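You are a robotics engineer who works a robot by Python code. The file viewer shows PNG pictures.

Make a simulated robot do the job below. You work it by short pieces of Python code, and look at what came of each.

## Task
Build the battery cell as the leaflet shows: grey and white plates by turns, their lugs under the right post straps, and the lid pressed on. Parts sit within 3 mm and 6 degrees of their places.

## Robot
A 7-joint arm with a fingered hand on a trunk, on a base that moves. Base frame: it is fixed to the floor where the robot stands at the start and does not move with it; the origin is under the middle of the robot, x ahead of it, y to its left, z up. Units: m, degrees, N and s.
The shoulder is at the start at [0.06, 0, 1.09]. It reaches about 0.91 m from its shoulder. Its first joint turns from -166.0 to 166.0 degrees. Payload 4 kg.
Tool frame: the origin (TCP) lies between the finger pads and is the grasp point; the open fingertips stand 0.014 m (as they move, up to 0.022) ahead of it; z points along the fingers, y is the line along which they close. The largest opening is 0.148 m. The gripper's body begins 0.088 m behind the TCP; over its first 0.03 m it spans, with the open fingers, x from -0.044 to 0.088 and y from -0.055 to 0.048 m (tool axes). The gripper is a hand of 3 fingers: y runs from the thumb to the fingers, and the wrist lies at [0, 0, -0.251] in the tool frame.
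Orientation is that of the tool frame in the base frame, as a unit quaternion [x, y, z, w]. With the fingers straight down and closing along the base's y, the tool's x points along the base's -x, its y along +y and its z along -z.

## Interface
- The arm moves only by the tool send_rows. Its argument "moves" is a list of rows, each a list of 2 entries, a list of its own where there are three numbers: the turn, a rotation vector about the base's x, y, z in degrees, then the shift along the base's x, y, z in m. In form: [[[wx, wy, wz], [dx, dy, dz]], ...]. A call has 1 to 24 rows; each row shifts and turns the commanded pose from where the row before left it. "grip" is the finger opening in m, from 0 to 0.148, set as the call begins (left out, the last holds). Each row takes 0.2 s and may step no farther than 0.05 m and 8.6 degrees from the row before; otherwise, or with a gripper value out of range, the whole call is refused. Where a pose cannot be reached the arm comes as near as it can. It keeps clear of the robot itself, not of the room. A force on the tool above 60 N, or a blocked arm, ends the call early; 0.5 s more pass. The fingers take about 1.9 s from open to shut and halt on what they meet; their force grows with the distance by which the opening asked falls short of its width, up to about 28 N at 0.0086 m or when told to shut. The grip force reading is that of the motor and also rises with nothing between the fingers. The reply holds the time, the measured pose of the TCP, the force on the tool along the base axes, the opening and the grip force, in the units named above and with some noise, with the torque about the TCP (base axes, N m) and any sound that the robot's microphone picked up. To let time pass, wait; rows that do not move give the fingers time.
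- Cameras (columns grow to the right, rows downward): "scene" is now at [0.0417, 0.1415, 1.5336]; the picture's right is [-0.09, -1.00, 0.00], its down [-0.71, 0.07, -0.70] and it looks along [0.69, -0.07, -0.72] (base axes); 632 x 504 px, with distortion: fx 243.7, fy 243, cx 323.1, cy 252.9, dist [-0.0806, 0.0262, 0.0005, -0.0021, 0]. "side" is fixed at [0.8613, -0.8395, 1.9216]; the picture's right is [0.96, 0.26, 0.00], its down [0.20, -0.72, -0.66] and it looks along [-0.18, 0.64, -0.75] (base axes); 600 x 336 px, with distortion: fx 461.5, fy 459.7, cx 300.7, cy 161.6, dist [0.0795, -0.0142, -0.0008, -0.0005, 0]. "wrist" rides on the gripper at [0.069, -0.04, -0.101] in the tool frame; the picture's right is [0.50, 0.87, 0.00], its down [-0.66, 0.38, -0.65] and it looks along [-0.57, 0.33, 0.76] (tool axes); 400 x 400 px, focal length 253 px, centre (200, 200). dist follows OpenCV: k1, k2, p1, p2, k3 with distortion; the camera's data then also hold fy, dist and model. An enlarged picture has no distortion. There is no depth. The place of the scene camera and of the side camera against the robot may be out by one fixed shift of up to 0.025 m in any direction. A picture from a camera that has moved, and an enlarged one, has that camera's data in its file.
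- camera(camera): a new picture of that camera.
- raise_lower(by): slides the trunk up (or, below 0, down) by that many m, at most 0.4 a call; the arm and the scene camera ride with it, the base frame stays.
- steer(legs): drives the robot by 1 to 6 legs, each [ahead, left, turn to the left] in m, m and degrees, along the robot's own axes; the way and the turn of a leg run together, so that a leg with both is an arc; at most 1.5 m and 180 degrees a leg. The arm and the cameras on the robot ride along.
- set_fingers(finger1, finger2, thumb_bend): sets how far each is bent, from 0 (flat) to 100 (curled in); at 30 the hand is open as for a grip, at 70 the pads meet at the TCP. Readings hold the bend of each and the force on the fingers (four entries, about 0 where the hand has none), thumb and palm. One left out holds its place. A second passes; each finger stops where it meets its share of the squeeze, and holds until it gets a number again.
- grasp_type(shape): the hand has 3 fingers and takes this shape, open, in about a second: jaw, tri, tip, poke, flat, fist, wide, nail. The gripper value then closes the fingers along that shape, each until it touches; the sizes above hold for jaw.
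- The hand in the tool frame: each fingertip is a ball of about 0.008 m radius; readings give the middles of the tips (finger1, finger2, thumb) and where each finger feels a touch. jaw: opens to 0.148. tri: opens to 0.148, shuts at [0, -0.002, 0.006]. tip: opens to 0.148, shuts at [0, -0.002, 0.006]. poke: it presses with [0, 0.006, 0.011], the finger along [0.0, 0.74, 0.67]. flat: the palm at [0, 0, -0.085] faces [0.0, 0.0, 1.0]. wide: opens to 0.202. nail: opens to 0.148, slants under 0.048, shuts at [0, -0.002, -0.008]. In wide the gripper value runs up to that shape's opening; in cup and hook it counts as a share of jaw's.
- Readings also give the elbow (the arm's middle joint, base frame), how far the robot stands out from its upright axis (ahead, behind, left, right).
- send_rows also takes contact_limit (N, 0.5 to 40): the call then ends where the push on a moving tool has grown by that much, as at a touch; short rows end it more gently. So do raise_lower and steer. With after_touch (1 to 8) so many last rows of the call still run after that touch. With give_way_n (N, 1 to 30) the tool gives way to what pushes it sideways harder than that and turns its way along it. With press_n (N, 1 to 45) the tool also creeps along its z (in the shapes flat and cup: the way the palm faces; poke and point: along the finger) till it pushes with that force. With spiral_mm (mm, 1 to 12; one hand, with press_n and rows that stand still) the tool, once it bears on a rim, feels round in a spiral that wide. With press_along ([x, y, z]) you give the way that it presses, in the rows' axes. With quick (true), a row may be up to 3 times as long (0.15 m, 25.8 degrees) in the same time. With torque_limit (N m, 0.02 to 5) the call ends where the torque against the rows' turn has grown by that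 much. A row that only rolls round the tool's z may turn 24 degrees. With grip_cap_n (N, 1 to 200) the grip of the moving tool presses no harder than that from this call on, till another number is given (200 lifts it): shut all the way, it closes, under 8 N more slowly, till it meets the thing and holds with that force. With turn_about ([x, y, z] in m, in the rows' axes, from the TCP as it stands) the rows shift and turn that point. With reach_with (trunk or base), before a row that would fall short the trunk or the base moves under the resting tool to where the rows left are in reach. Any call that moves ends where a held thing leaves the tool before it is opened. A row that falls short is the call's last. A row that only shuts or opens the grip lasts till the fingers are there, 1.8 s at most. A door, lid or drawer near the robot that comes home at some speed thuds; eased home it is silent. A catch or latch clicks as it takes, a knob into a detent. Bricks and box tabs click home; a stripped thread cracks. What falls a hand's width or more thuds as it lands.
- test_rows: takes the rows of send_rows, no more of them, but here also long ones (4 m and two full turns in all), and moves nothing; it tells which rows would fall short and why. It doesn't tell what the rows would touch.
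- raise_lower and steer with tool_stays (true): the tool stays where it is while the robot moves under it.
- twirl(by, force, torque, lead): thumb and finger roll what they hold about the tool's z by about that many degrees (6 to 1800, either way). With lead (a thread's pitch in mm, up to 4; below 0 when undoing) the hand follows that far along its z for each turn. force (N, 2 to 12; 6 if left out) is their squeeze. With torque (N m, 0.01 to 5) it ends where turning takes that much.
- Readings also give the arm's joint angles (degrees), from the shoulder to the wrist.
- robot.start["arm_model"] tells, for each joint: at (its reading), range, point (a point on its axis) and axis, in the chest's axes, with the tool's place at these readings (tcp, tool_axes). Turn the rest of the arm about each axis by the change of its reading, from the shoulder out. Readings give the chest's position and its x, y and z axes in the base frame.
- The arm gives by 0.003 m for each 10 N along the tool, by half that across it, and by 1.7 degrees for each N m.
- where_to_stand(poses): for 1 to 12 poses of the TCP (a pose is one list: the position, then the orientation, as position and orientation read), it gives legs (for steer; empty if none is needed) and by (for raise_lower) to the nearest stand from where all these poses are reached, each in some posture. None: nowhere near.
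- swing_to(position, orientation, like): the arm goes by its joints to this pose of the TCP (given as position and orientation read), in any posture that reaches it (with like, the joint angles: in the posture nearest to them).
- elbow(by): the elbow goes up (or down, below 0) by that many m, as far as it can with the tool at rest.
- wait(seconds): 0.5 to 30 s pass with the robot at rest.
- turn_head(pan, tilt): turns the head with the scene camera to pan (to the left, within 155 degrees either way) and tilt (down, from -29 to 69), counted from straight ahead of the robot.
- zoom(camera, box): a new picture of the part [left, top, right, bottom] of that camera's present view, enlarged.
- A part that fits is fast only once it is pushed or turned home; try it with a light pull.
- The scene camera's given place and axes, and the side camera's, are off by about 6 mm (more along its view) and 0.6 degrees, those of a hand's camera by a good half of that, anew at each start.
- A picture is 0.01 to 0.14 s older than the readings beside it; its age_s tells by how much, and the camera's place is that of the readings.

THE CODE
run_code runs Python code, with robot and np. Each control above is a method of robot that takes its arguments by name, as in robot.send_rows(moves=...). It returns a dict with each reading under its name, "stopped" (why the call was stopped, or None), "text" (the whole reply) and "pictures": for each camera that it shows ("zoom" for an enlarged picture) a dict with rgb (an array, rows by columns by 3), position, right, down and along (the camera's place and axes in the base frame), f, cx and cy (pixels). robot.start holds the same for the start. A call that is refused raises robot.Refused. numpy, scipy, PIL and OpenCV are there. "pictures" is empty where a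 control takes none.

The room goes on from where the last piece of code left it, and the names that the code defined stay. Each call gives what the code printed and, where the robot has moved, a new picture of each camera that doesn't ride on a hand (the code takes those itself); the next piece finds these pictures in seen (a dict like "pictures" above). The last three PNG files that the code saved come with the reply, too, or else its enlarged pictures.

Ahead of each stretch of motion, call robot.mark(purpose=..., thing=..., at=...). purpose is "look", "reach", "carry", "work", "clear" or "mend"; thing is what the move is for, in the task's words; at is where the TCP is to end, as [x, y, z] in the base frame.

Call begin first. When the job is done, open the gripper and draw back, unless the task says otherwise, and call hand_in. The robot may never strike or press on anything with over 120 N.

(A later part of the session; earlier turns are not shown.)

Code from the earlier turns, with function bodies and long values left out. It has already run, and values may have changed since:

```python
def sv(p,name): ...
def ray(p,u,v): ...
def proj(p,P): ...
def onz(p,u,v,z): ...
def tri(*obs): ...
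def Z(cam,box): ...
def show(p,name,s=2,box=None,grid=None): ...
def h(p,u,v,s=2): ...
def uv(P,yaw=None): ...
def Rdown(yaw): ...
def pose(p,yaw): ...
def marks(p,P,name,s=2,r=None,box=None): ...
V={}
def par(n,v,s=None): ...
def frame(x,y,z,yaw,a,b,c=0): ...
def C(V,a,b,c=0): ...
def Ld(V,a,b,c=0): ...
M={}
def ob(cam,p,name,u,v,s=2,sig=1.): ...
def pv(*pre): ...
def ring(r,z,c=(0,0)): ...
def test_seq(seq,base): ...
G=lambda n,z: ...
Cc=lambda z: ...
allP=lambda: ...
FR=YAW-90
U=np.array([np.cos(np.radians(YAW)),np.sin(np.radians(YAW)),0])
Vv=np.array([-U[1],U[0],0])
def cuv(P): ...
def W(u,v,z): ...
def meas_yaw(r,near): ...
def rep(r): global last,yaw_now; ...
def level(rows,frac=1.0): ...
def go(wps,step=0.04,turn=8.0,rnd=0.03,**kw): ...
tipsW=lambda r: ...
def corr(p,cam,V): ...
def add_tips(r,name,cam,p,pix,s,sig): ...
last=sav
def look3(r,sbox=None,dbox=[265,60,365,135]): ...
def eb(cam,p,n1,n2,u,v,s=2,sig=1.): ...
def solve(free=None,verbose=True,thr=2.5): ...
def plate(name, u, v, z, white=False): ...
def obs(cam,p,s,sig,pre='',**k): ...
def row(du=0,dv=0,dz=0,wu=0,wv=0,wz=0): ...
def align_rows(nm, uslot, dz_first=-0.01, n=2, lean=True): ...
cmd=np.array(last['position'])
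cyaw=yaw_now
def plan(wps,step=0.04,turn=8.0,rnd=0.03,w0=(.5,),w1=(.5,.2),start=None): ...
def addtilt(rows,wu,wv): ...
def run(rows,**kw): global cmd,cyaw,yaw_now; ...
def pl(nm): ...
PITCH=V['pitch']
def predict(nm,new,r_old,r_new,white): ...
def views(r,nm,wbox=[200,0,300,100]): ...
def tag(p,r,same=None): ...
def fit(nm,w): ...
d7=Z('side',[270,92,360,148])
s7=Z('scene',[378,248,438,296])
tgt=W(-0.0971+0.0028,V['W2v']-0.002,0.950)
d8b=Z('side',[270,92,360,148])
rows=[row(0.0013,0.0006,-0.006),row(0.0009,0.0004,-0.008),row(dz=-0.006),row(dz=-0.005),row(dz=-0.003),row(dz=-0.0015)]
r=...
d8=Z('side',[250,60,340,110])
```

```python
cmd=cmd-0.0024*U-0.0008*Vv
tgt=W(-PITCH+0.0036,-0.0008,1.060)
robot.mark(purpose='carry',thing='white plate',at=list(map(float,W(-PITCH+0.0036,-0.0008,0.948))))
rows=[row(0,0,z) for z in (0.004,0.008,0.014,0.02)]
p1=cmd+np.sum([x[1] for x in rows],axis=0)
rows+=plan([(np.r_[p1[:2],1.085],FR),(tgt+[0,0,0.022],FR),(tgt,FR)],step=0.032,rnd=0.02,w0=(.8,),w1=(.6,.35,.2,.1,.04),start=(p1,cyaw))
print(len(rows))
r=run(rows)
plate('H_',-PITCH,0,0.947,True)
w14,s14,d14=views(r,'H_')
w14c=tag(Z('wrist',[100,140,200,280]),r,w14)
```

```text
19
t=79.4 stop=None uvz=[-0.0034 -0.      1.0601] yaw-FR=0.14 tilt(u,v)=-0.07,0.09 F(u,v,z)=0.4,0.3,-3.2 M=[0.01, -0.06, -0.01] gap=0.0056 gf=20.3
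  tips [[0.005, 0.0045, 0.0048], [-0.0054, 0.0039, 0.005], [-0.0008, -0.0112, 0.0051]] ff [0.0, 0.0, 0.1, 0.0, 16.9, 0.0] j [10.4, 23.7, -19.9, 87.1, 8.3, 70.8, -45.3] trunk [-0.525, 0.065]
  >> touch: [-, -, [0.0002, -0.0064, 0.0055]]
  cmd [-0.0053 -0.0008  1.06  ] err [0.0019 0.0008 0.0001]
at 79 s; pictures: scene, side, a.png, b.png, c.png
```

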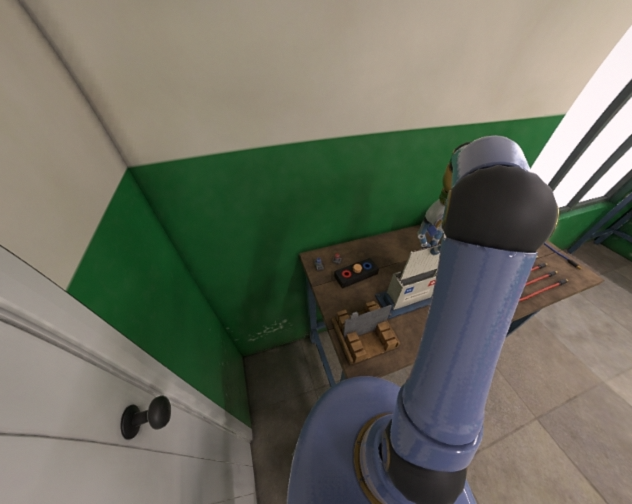

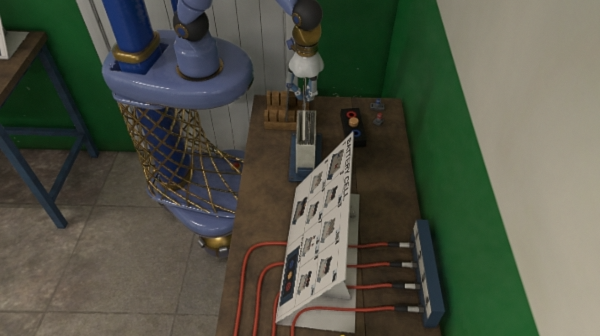

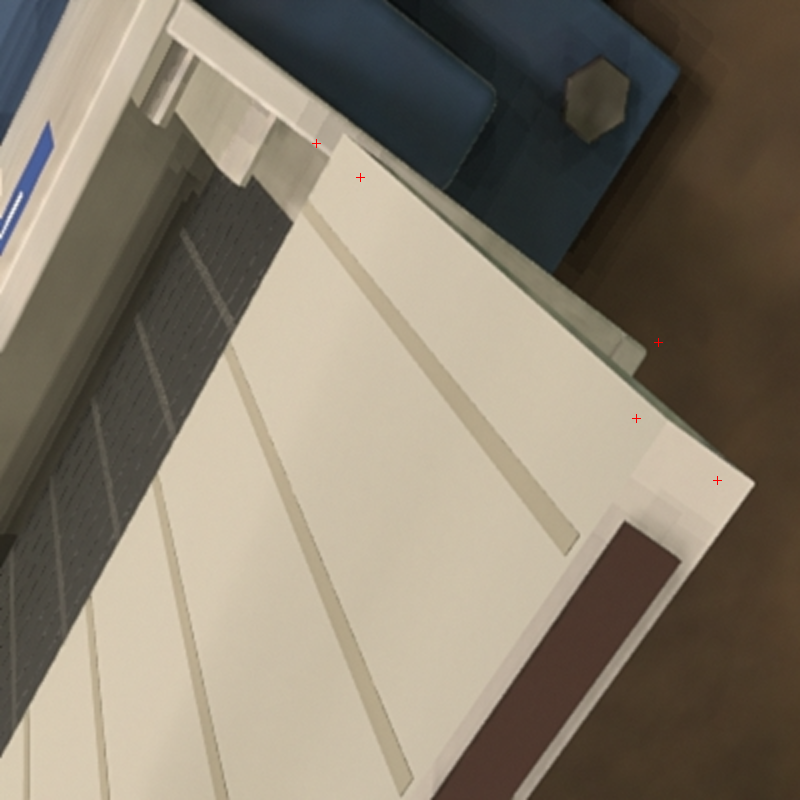

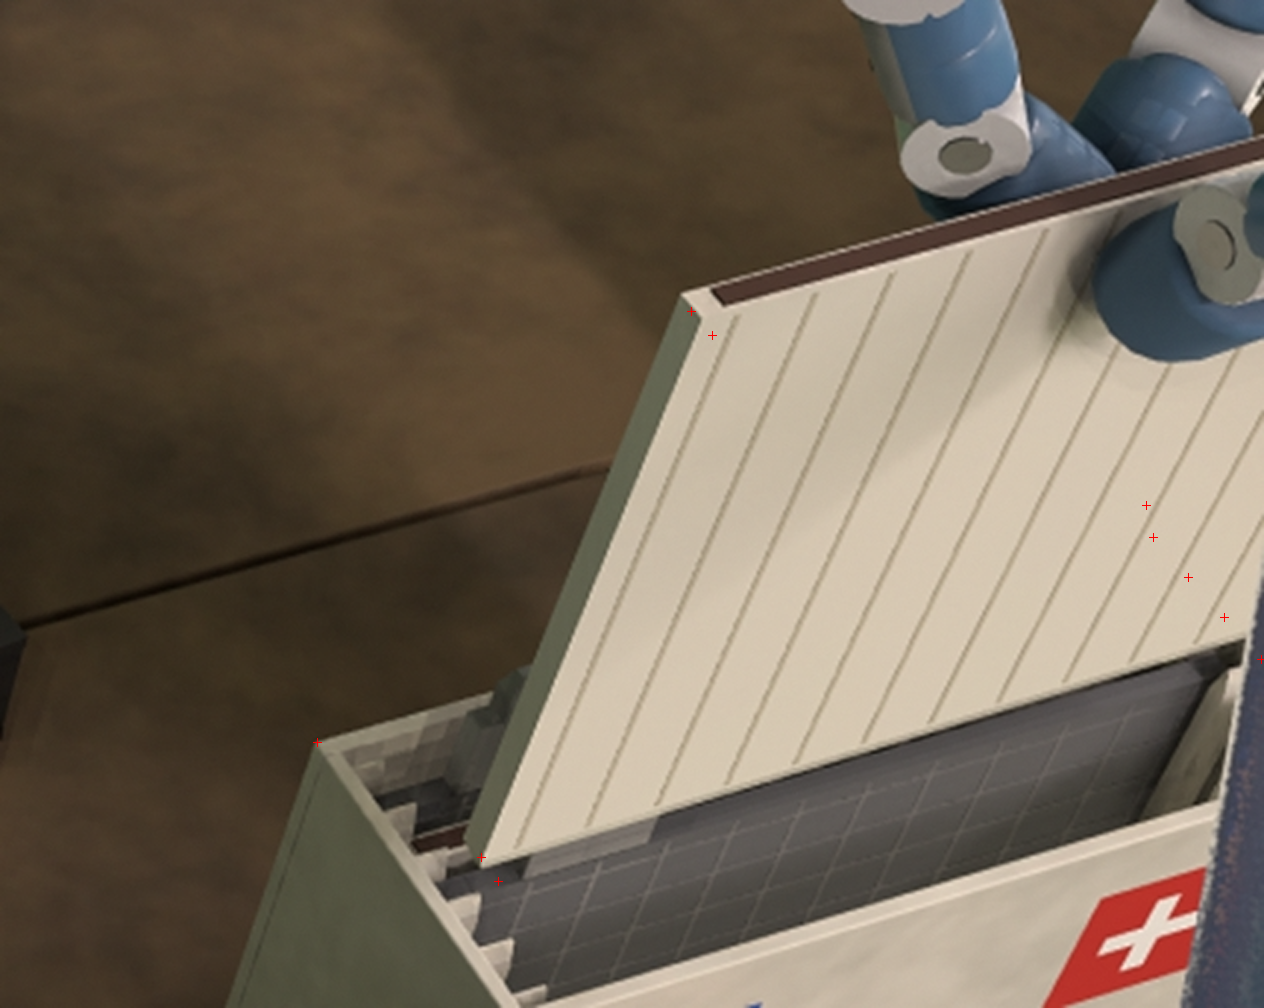

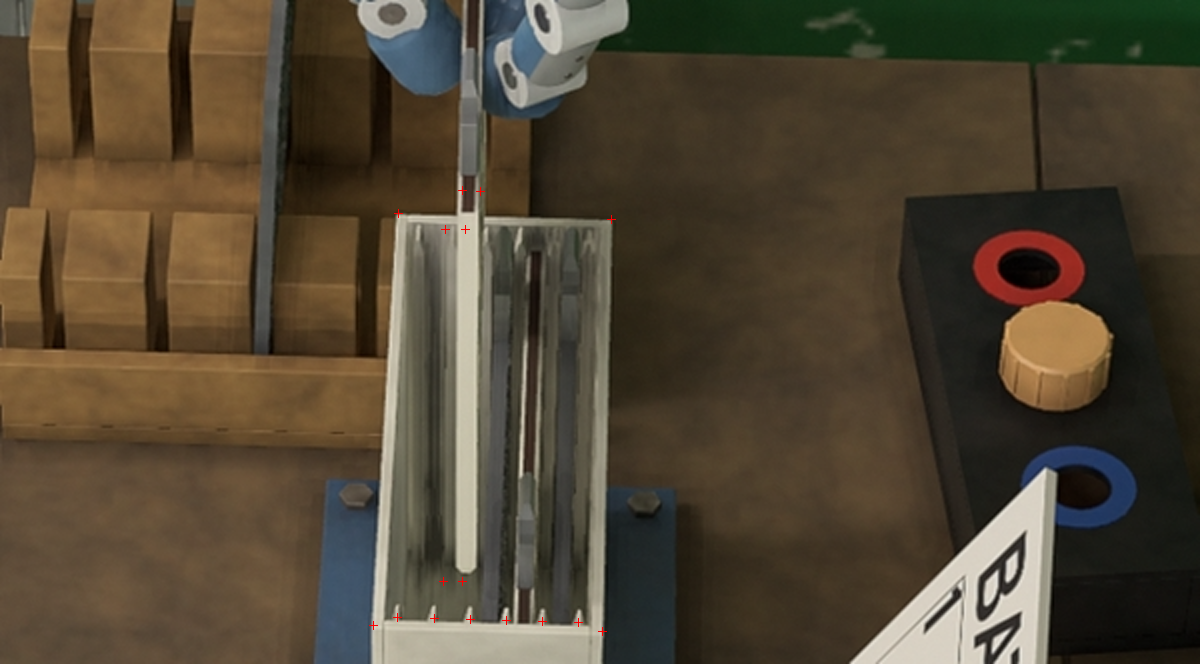

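```python
obs('w',w14,2,2.,'H_',TLf=(668,420),TLb=(755,483),BLf=(346,135),cBL=(647,351),boltBL=(596,99),ribL5=(191,52),ribL4=(274,118))
obs('s',s14,2,1.5,'H_',TLf=(701,319),TLb=(681,295),BLf=(484,868),BLb=(467,843))
obs('d',d14,2,1.5,'H_',BRm=(466,571),TRm=(468,216));eb('d',d14,'H_TLm','H_TRm',473,20)
eb('s',s14,'H_BLf','H_BRf',1200,652,2,1.5);eb('s',s14,'H_TLb','H_TRb',1250,137,2,1.5)
V['H_u']=-.006
fit('H_',w14)
assert abs(V['H_u']+PITCH)<.005 and abs(V['H_v'])<.004
rows=align_rows('H_',-PITCH,-(V['H_z']-0.9385-0.003),n=3)+[row(dz=-0.002),row(dz=-0.001)]
r=run(rows,contact_limit=3)
plate('I_',-PITCH,0,0.9385,True)
w15,s15,d15=views(r,'I_')
```

```text
rms 0.7453881235709588
  big 232 w H_BLf [-4.4  0.3]
H_u=-0.0067±0.0002, H_v=0.0026±0.0002, H_z=0.9493±0.0002, H_a=0.7165±0.0946, H_l=-0.1760±0.0861, H_r=0.3884±0.0762, n11_0=0.0485±0.0546, n11_1=0.0249±0.0619, n11_2=-0.0234±0.1023, n11_3=0.0001±0.0002, n11_4=0.0012±0.0001, n11_5=0.0002±0.0006
corr -0.001849797919164075 -0.001898051220802079 -0.38841938587579206 0.1759889867959313 -0.71653131762914
t=80.7 stop=None uvz=[-0.006  -0.0026  1.0483] yaw-FR=-0.27 tilt(u,v)=-0.13,-0.39 F(u,v,z)=0.2,-1.0,-2.5 M=[-0.03, -0.02, 0.01] gap=0.0056 gf=20.2
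  tips [[0.005, 0.0045, 0.0048], [-0.0054, 0.0039, 0.005], [-0.0008, -0.0112, 0.0051]] ff [0.0, 0.0, 0.0, 0.0, 17.1, 0.0] j [10.3, 23.9, -20.0, 88.9, 8.1, 68.6, -45.0] trunk [-0.525, 0.065]
  >> touch: [-, -, [0.0003, -0.0067, 0.0046]]
  cmd [-0.0072 -0.0027  1.0492] err [ 0.0012  0.0001 -0.0009]
at 81 s; pictures: scene, side, a.png, b.png, c.png
```

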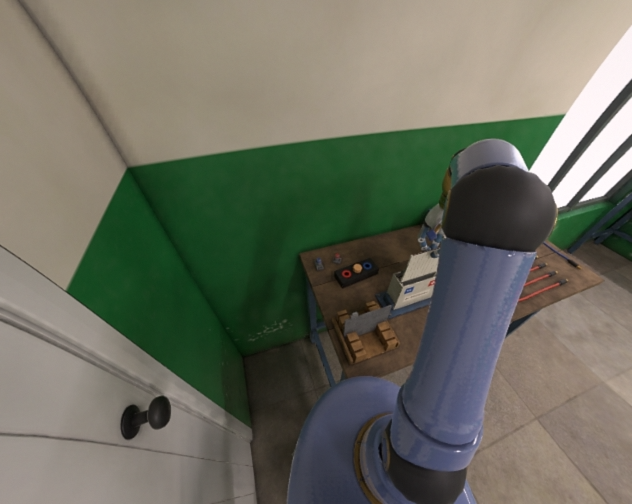

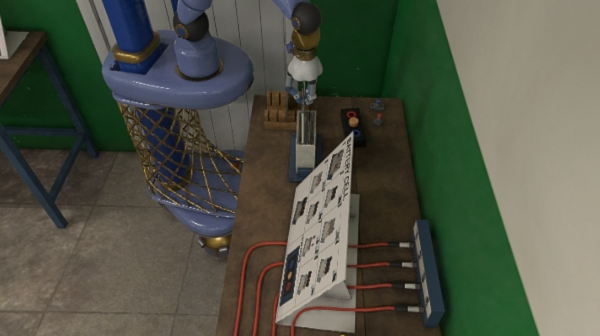

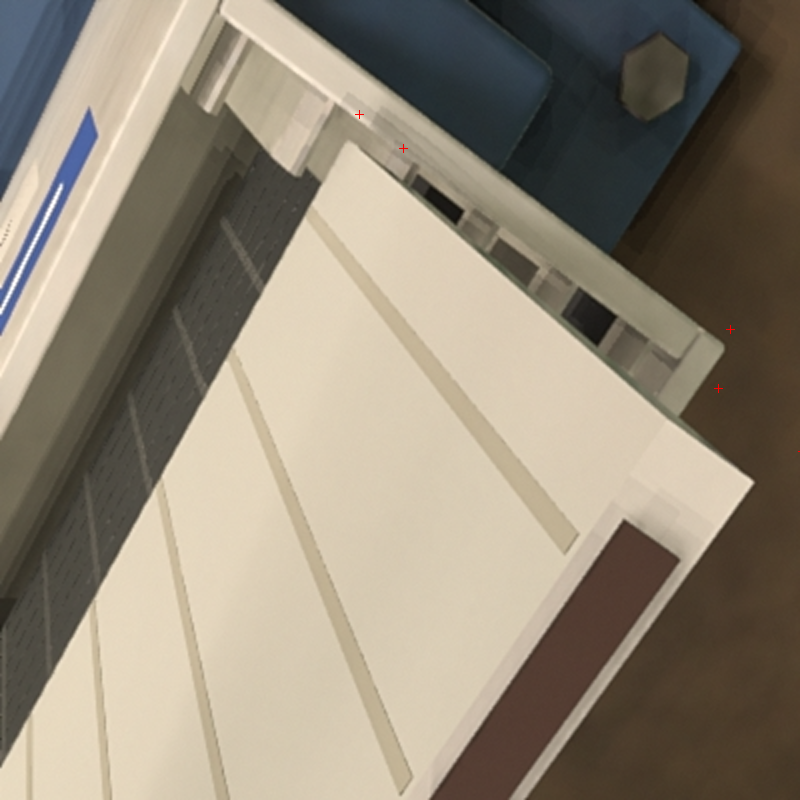

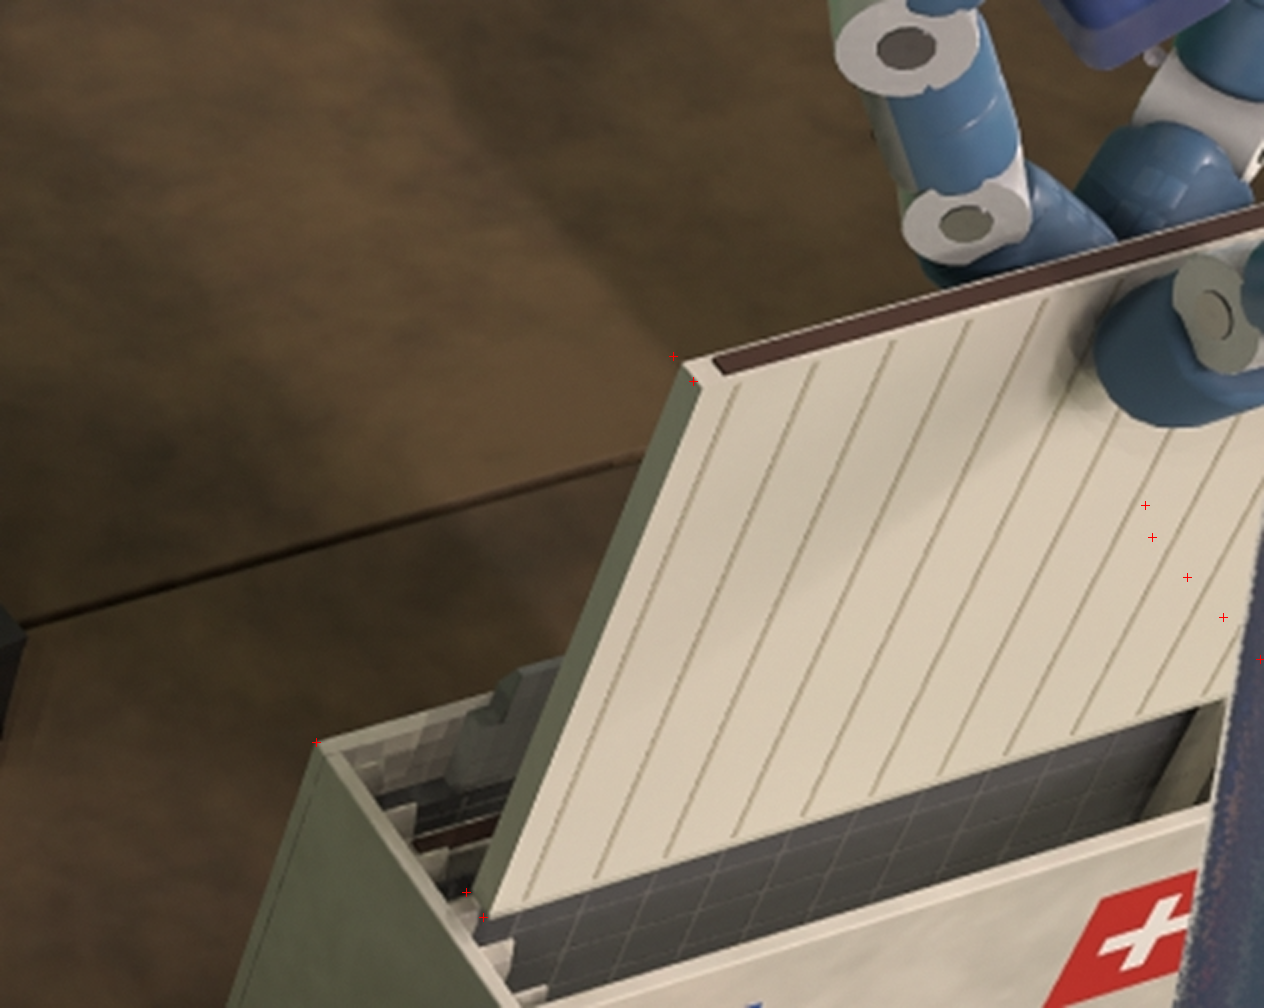

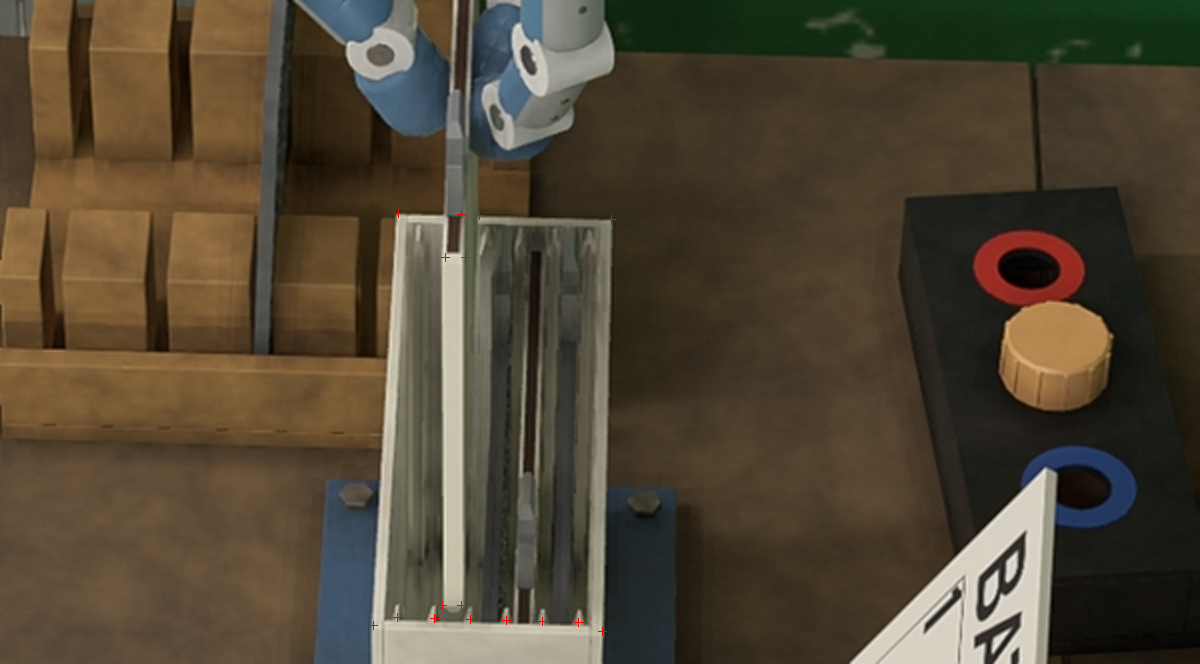

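```python
obs('w',w15,2,2.,'I_',TLf=(666,419),TLb=(754,482),BLf=(349,142),cBL=(724,347),boltBL=(654,77),ribL5=(245,38),ribL4=(331,104))
obs('s',s15,2,1.5,'I_',TLf=(702,387),TLb=(682,363),BLf=(490,919),BLb=(473,894))
obs('d',d15,2,1.5,'I_',BRm=(454,610),TRm=(453,258));eb('d',d15,'I_TLm','I_TRm',462,20)
eb('s',s15,'I_BLf','I_BRf',1200,706,2,1.5);eb('s',s15,'I_TLb','I_TRb',1250,207,2,1.5)
fit('I_',w15)
for n in ['TLm','TRm','BLm','BRm']: print(n,cuv(M['I_'+n](V)))
du=(-PITCH-V['I_u'])*0.7;dv=-V['I_v']*0.9
assert abs(du)<0.002 and abs(dv)<0.002
r=run([row(du/2,dv/2,-0.0003),row(du/2,dv/2,-0.0007)]+[row(dz=-0.002)]*6,contact_limit=3.5)
if not r['stopped']:
    dz=0.9495-cmd[2];n=18
    r=run([row(0,0,dz/n) for _ in range(n)],contact_limit=4)
d7=Z('side',[270,92,360,148]);show(d7,'a.png')
s7=Z('scene',[378,248,438,296]);show(s7,'b.png')
```

```text
rms 0.749195315187517
  big 232 w H_BLf [-4.4  0.3]
I_u=-0.0090±0.0002, I_v=-0.0008±0.0001, I_z=0.9382±0.0002, I_a=0.1717±0.0988, I_l=-0.4575±0.0844, I_r=-0.0547±0.0732, n12_0=0.0556±0.0534, n12_1=0.0608±0.0617, n12_2=-0.0351±0.1009, n12_3=-0.0005±0.0002, n12_4=0.0011±0.0001, n12_5=-0.0004±0.0006
TLm [-0.0101  0.0709  1.0533]
TRm [-0.0097 -0.0723  1.0534]
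BLm [-0.0092  0.0708  0.9381]
BRm [-0.0088 -0.0724  0.9383]
t=82.6 stop=None uvz=[-0.0043 -0.0007  1.0372] yaw-FR=-0.27 tilt(u,v)=-0.29,-0.37 F(u,v,z)=0.5,0.2,-3.0 M=[0.03, 0.0, -0.02] gap=0.0056 gf=19.9
  tips [[0.005, 0.0045, 0.0048], [-0.0054, 0.0039, 0.005], [-0.0008, -0.0112, 0.0051]] ff [0.0, 0.0, 0.0, 0.0, 17.0, 0.0] j [8.8, 24.6, -21.8, 90.3, 9.2, 66.8, -45.7] trunk [-0.525, 0.065]
  >> touch: [-, -, [0.0, -0.0064, 0.0049]]
  cmd [-0.0071 -0.002   1.0362] err [0.0028 0.0012 0.001 ]
t=86.6 stop=None uvz=[-0.0061 -0.0033  0.9514] yaw-FR=-0.27 tilt(u,v)=-0.13,-0.39 F(u,v,z)=0.6,0.9,-2.5 M=[0.01, -0.03, 0.03] gap=0.0056 gf=20.0
  tips [[0.005, 0.0045, 0.0048], [-0.0054, 0.0039, 0.005], [-0.0008, -0.0112, 0.0051]] ff [0.1, 0.1, 0.0, 0.0, 17.1, 0.1] j [10.4, 30.7, -19.7, 97.2, 11.7, 54.0, -47.7] trunk [-0.525, 0.065]
  >> touch: [-, -, [-0.0005, -0.0078, 0.0049]]
  cmd [-0.0071 -0.002   0.9495] err [ 0.001  -0.0013  0.0019]
at 87 s; pictures: scene, side, a.png, b.png
```

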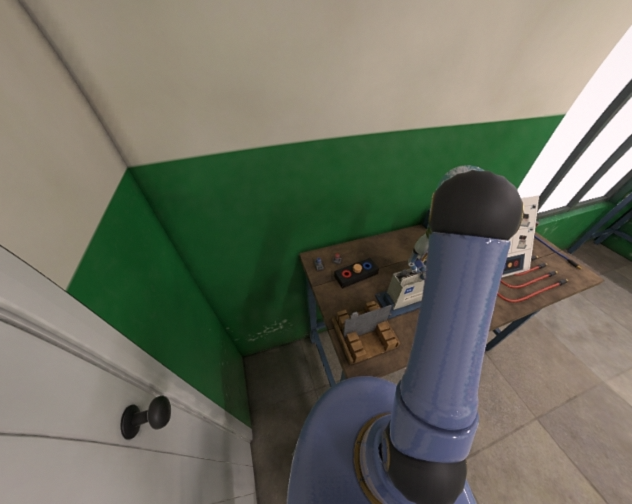

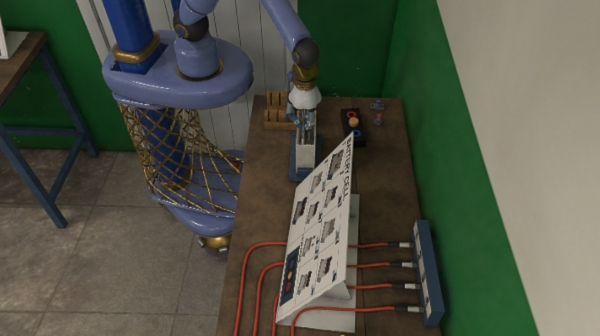

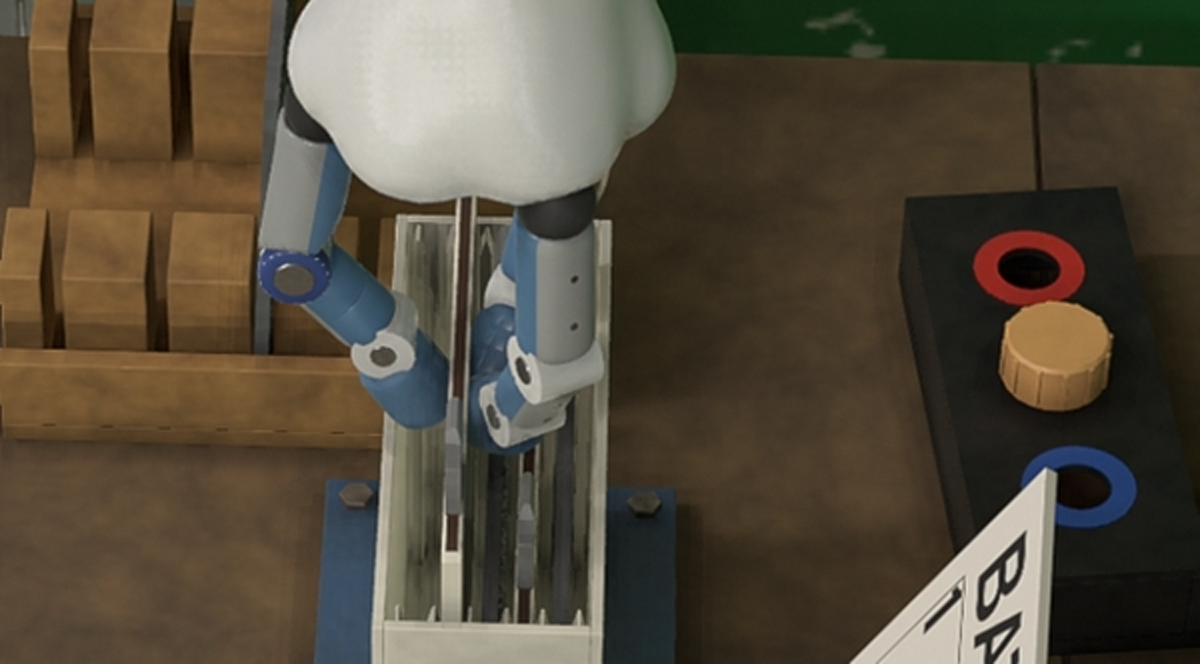

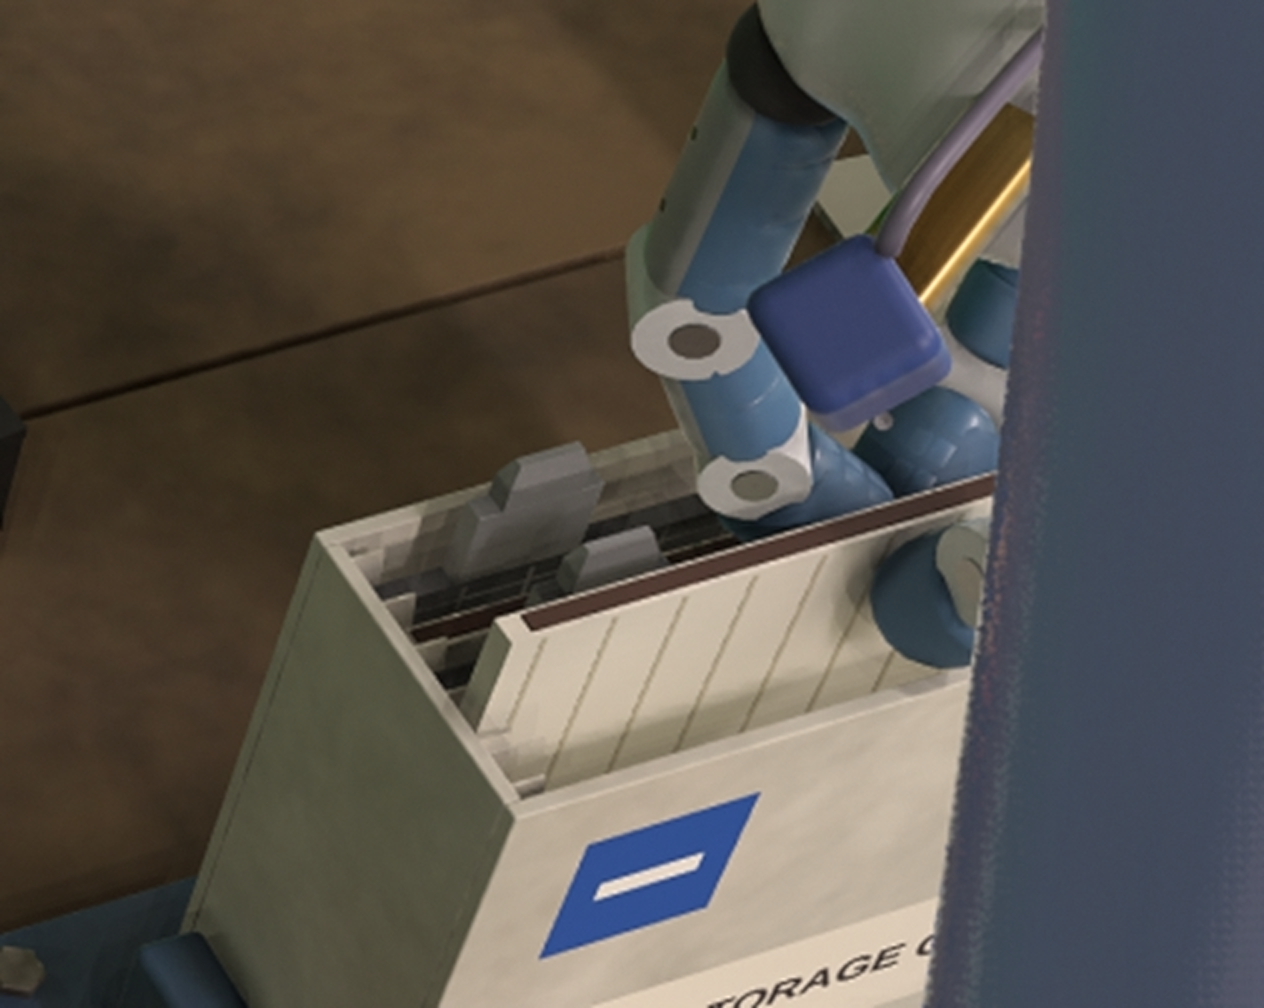

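```python
robot.mark(purpose='clear',thing='white plate',at=list(map(float,cmd)))
r=run([row()],grip=0.016)
tgt=W(-0.0654+0.0028,V['G3v']+0.0005,0.945)
robot.mark(purpose='reach',thing='grey plate',at=list(map(float,tgt-[0,0,0.025])))
rows=addtilt(plan([(np.r_[cmd[:2],0.995],FR),(tgt+[0,0,.05],FR),(tgt,FR)],rnd=0.025,w1=(.6,.3,.12,.05)),0.35,-0.15)
r=run(rows,grip=0.021)
d8=Z('side',[250,60,340,110]);marks(corr(d8,'d',V),np.vstack([tipsW(r)]),'a.png')
d8b=Z('side',[270,92,360,148]);show(d8b,'b.png')
```

```text
t=87.6 stop=None uvz=[-0.0061 -0.0019  0.9504] yaw-FR=-0.27 tilt(u,v)=-0.13,-0.39 F(u,v,z)=0.6,-0.0,-0.3 M=[-0.02, -0.01, -0.03] gap=0.0146 gf=0.0
  tips [[0.0114, 0.0069, 0.0065], [-0.0129, 0.0081, 0.0049], [0.0, -0.0159, 0.006]] ff [0.0, 0.0, 0.0, 0.0, 0.0, 0.0] j [10.3, 30.7, -19.7, 97.1, 11.7, 54.1, -47.7] trunk [-0.525, 0.065]
  cmd [-0.0071 -0.002   0.9495] err [0.001  0.     0.0009]
t=90.3 stop=None uvz=[-0.0611  0.2065  0.9485] yaw-FR=0.14 tilt(u,v)=-0.27,-0.21 F(u,v,z)=-0.4,-0.0,-0.1 M=[-0.01, 0.0, -0.01] gap=0.0205 gf=0.1
  tips [[0.016, 0.0082, 0.0056], [-0.0166, 0.0093, 0.006], [-0.0002, -0.0178, 0.0056]] ff [0.0, 0.0, 0.0, 0.0, 0.1, 0.0] j [-10.4, 9.4, -13.8, 129.3, 2.9, 41.7, -19.1] trunk [-0.525, 0.065]
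  cmd [-0.0626  0.2056  0.945 ] err [0.0014 0.0009 0.0035]
at 90 s; pictures: scene, side, a.png, b.png
```

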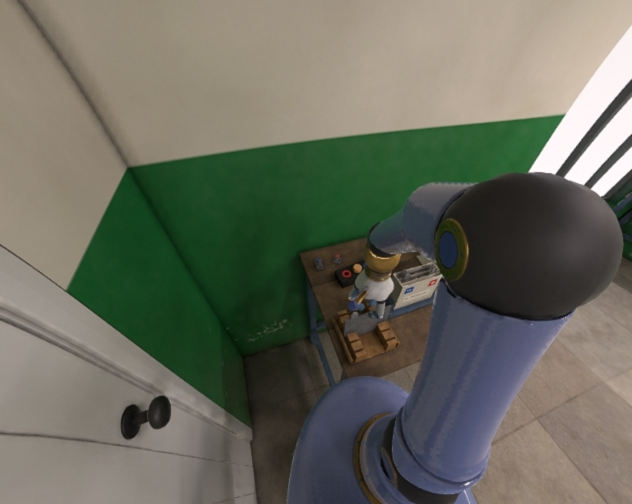

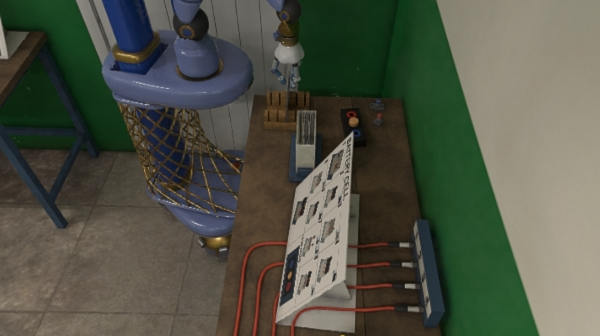

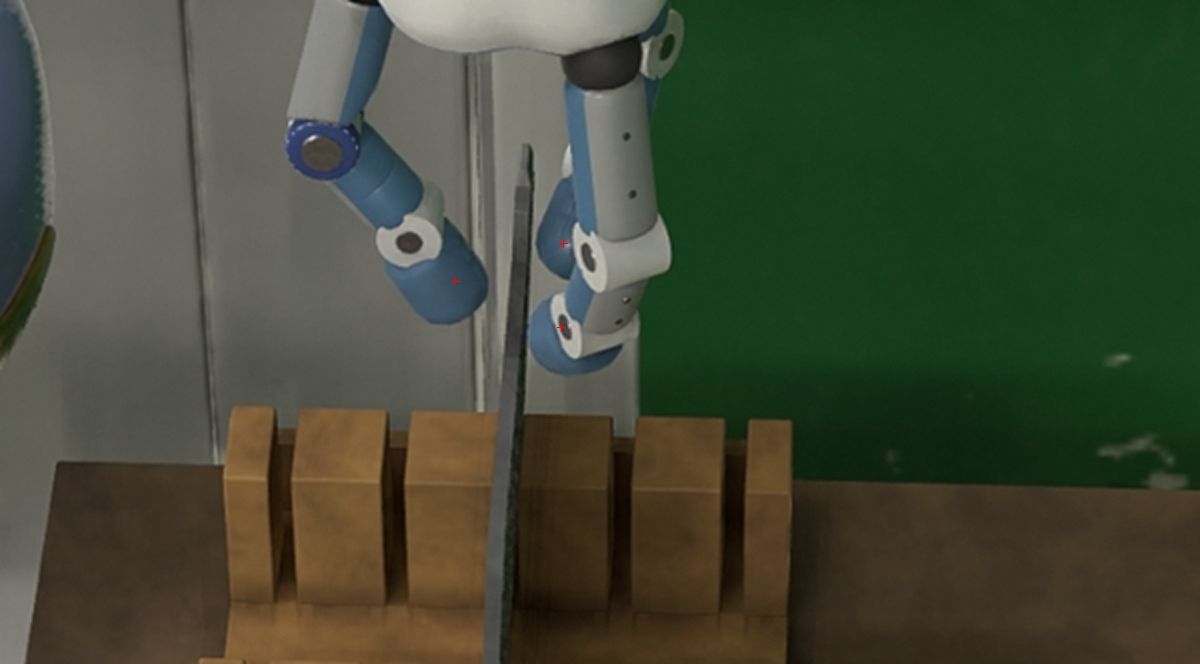

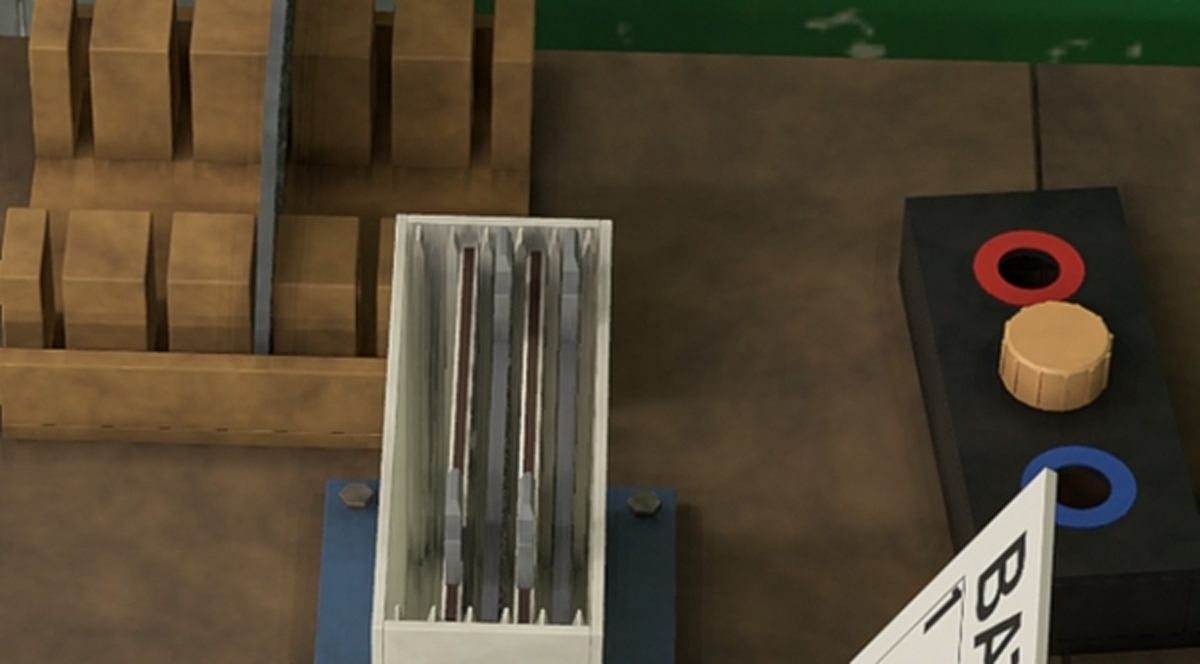

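```python
cmd=np.array(last['position'])
rows=[row(-0.0003,-0.0003,-0.008),row(-0.0003,0,-0.009),row(dz=-0.006),row(dz=-0.0035),row(dz=-0.002)]
r=run(rows,contact_limit=4)
assert not r['stopped']
r=run([row()],grip=0.0,grip_cap_n=20)
if r['finger forces'][4]<12: r=run([row(-0.0005),row(),row()],grip=0.0)
assert r['grasp_force']>15 and r['finger_gap']>0.003 and r['finger forces'][4]>12
cmd=(cmd+np.array(last['position']))/2
hv=V['G3v']-cuv(cmd)[1]
tgt=W(-2*PITCH+0.0036,-hv-0.0005,1.058)
robot.mark(purpose='carry',thing='grey plate',at=list(map(float,W(-2*PITCH+0.0036,-hv,0.951))))
rows=[row(-0.0003,0,z) for z in (0.004,0.008,0.014,0.02)]
p1=cmd+np.sum([x[1] for x in rows],axis=0)
rows+=plan([(np.r_[p1[:2],1.085],FR),(tgt+[0,0,0.022],FR),(tgt,FR)],step=0.032,rnd=0.02,w0=(.8,),w1=(.6,.35,.2,.1,.04),start=(p1,cyaw))
r=run(rows)
plate('J_',-2*PITCH,0,0.946)
w16,s16,d16=views(r,'J_')
w16c=tag(Z('wrist',[100,140,200,280]),r,w16)
```

```text
t=92.0 stop=None uvz=[-0.0622  0.2053  0.9174] yaw-FR=0.14 tilt(u,v)=-0.27,-0.21 F(u,v,z)=0.4,0.2,0.1 M=[0.02, 0.03, 0.02] gap=0.0205 gf=0.0
  tips [[0.016, 0.0082, 0.0056], [-0.0166, 0.0093, 0.006], [-0.0002, -0.0178, 0.0056]] ff [0.0, 0.0, 0.0, 0.0, 0.0, 0.1] j [-9.4, 13.3, -13.3, 131.3, 4.7, 35.9, -21.1] trunk [-0.525, 0.065]
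  cmd [-0.0617  0.2062  0.92  ] err [-0.0005 -0.0009 -0.0026]
t=93.3 stop=None uvz=[-0.0631  0.2037  0.9167] yaw-FR=0.14 tilt(u,v)=-0.27,-0.21 F(u,v,z)=-0.7,-0.4,0.5 M=[0.02, 0.01, -0.02] gap=0.0044 gf=20.3
  tips [[0.0055, 0.0041, 0.0052], [-0.0054, 0.0035, 0.0054], [-0.0004, -0.0112, 0.0057]] ff [0.0, 0.0, 0.1, 0.0, 11.0, 0.1] j [-9.4, 13.4, -13.3, 131.3, 4.7, 35.8, -21.1] trunk [-0.525, 0.065]
  >> touch: [-, -, [0.0, -0.006, 0.006]]
  cmd [-0.0617  0.2062  0.92  ] err [-0.0014 -0.0025 -0.0033]
t=94.0 stop=None uvz=[-0.0635  0.2037  0.9166] yaw-FR=0.14 tilt(u,v)=-0.27,-0.21 F(u,v,z)=-1.6,0.4,-0.6 M=[0.0, 0.04, -0.01] gap=0.0036 gf=20.6
  tips [[0.0053, 0.0041, 0.0055], [-0.0048, 0.0032, 0.0044], [0.0002, -0.0107, 0.0061]] ff [0.1, 0.0, 0.0, 0.0, 18.8, 0.1] j [-9.4, 13.4, -13.3, 131.3, 4.7, 35.8, -21.1] trunk [-0.525, 0.065]
  >> touch: [-, -, [0.0003, -0.0048, 0.0056]]
  cmd [-0.0622  0.2062  0.92  ] err [-0.0013 -0.0025 -0.0034]
t=98.1 stop=None uvz=[-0.0138 -0.0001  1.0582] yaw-FR=0.30 tilt(u,v)=0.00,0.00 F(u,v,z)=-0.9,0.1,-2.4 M=[0.0, -0.01, 0.03] gap=0.0036 gf=19.7
  tips [[0.0053, 0.0041, 0.0055], [-0.0048, 0.0032, 0.0044], [0.0002, -0.0107, 0.0061]] ff [0.1, 0.0, 0.0, 0.0, 17.8, 0.0] j [6.7, 22.9, -25.6, 89.6, 10.3, 69.7, -47.9] trunk [-0.525, 0.065]
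  >> touch: [-, -, [0.0002, -0.0052, 0.0051]]
  cmd [-0.0142 -0.0006  1.058 ] err [0.0004 0.0005 0.0002]
at 98 s; pictures: scene, side, a.png, b.png, c.png
```

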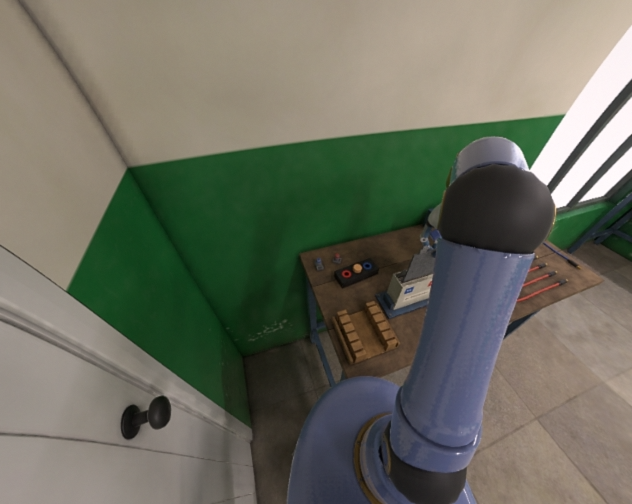

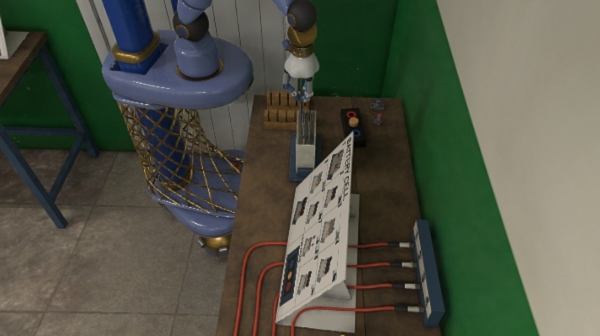

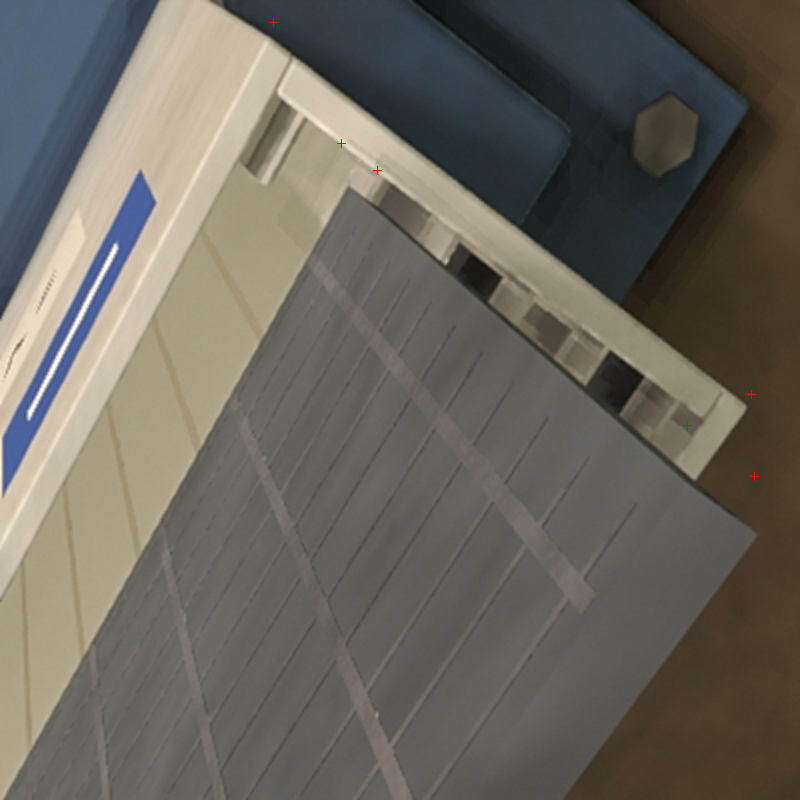

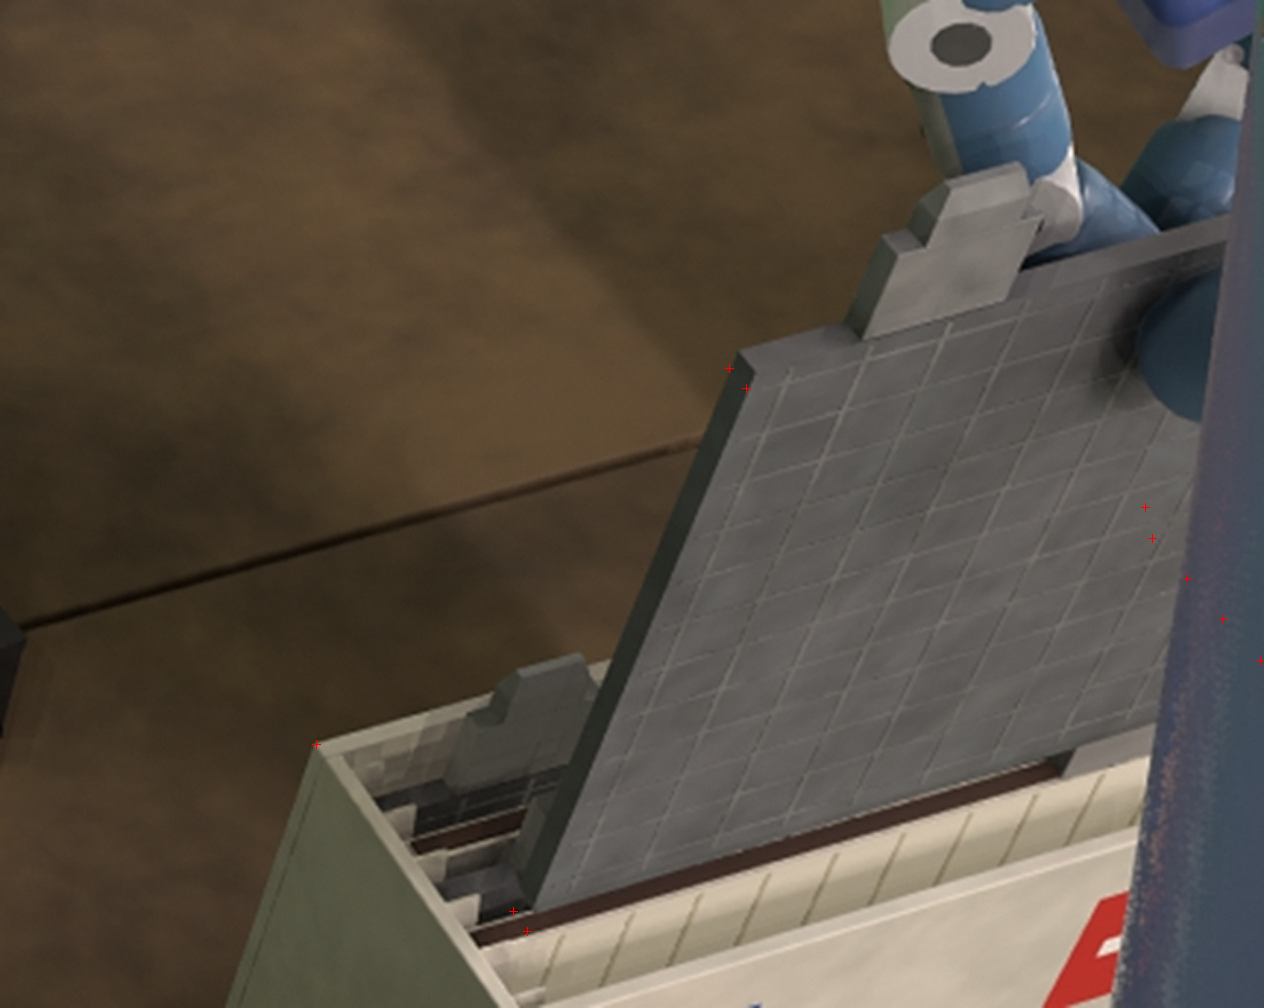

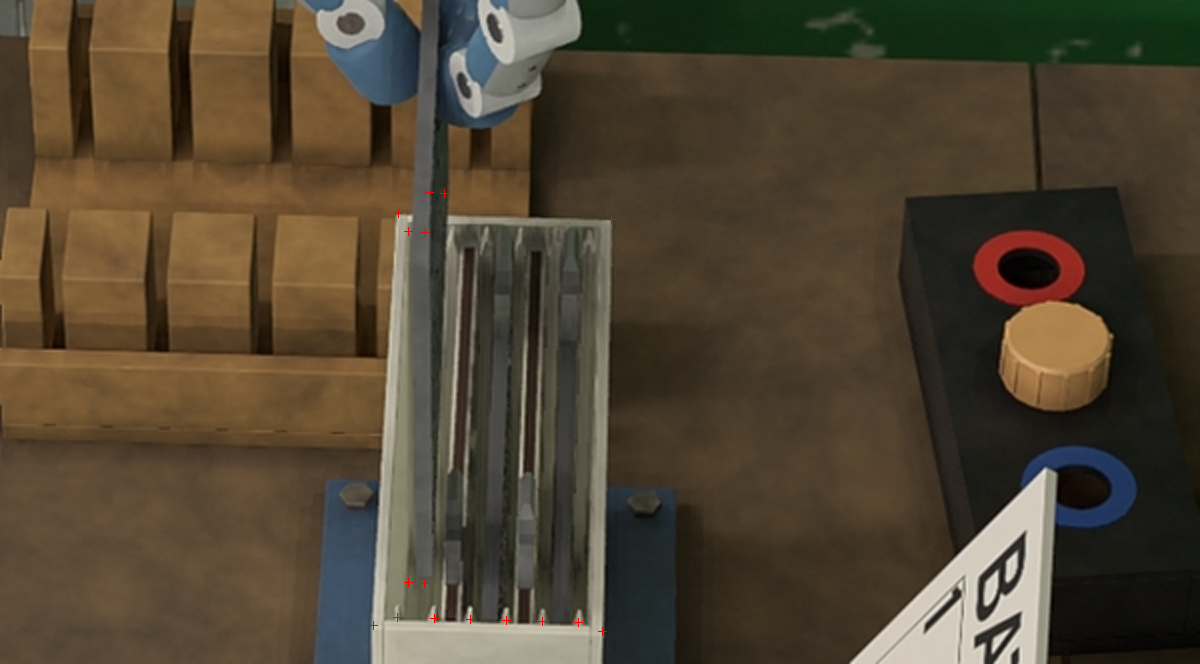

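```python
obs('w',w16,2,2.,'J_',TLb=(757,534),BLf=(350,187),cBL=(746,407),boltBL=(665,135),ribL5=(302,116))
obs('w',w16,2,5.,'J_',TLf=(688,485))
obs('s',s16,2,1.5,'J_',TLf=(755,372),TLb=(739,351),BLf=(535,910),BLb=(521,889))
obs('d',d16,2,2,'J_',BRm=(424,580));eb('d',d16,'J_TLm','J_TRm',429,30);eb('d',d16,'J_TLm','J_TRm',423,180)
eb('s',s16,'J_BLf','J_BRf',1000,771,2,2);eb('s',s16,'J_TLb','J_TRb',1200,220,2,1.5)
fit('J_',w16)
assert abs(V['J_u']+2*PITCH)<.005 and abs(V['J_v'])<.004
rows=align_rows('J_',-2*PITCH,-(V['J_z']-0.9385-0.003),n=3)+[row(dz=-0.002),row(dz=-0.001)]
r=run(rows,contact_limit=3)
plate('K_',-2*PITCH,0,0.9385)
w17,s17,d17=views(r,'K_')
```

```text
rms 0.7473267784942396
  big 232 w H_BLf [-4.4  0.3]
J_u=-0.0160±0.0002, J_v=-0.0013±0.0002, J_z=0.9490±0.0003, J_a=0.2684±0.1120, J_l=-0.6024±0.0870, J_r=-0.2743±0.0831, n13_0=0.0886±0.0624, n13_1=-0.0162±0.0639, n13_2=0.0078±0.1042, n13_3=-0.0007±0.0003, n13_4=0.0007±0.0002, n13_5=0.0002±0.0007
corr -0.0006621469879754018 0.0007867606280247381 0.2743499066365882 0.6023745637937655 -0.2684068495247245
t=99.4 stop=None uvz=[-0.0142 -0.0004  1.0473] yaw-FR=-0.27 tilt(u,v)=-0.64,0.08 F(u,v,z)=-0.5,0.0,-2.5 M=[0.0, 0.02, 0.0] gap=0.0036 gf=20.2
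  tips [[0.0053, 0.0041, 0.0055], [-0.0048, 0.0032, 0.0044], [0.0002, -0.0107, 0.0061]] ff [0.0, 0.0, 0.1, 0.1, 17.8, 0.1] j [6.6, 23.6, -25.5, 90.6, 10.4, 68.6, -47.4] trunk [-0.525, 0.065]
  >> touch: [-, -, [-0.0008, -0.0049, 0.0046]]
  cmd [-0.0149  0.0002  1.0475] err [ 0.0007 -0.0006 -0.0002]
at 99 s; pictures: scene, side, a.png, b.png, c.png
```

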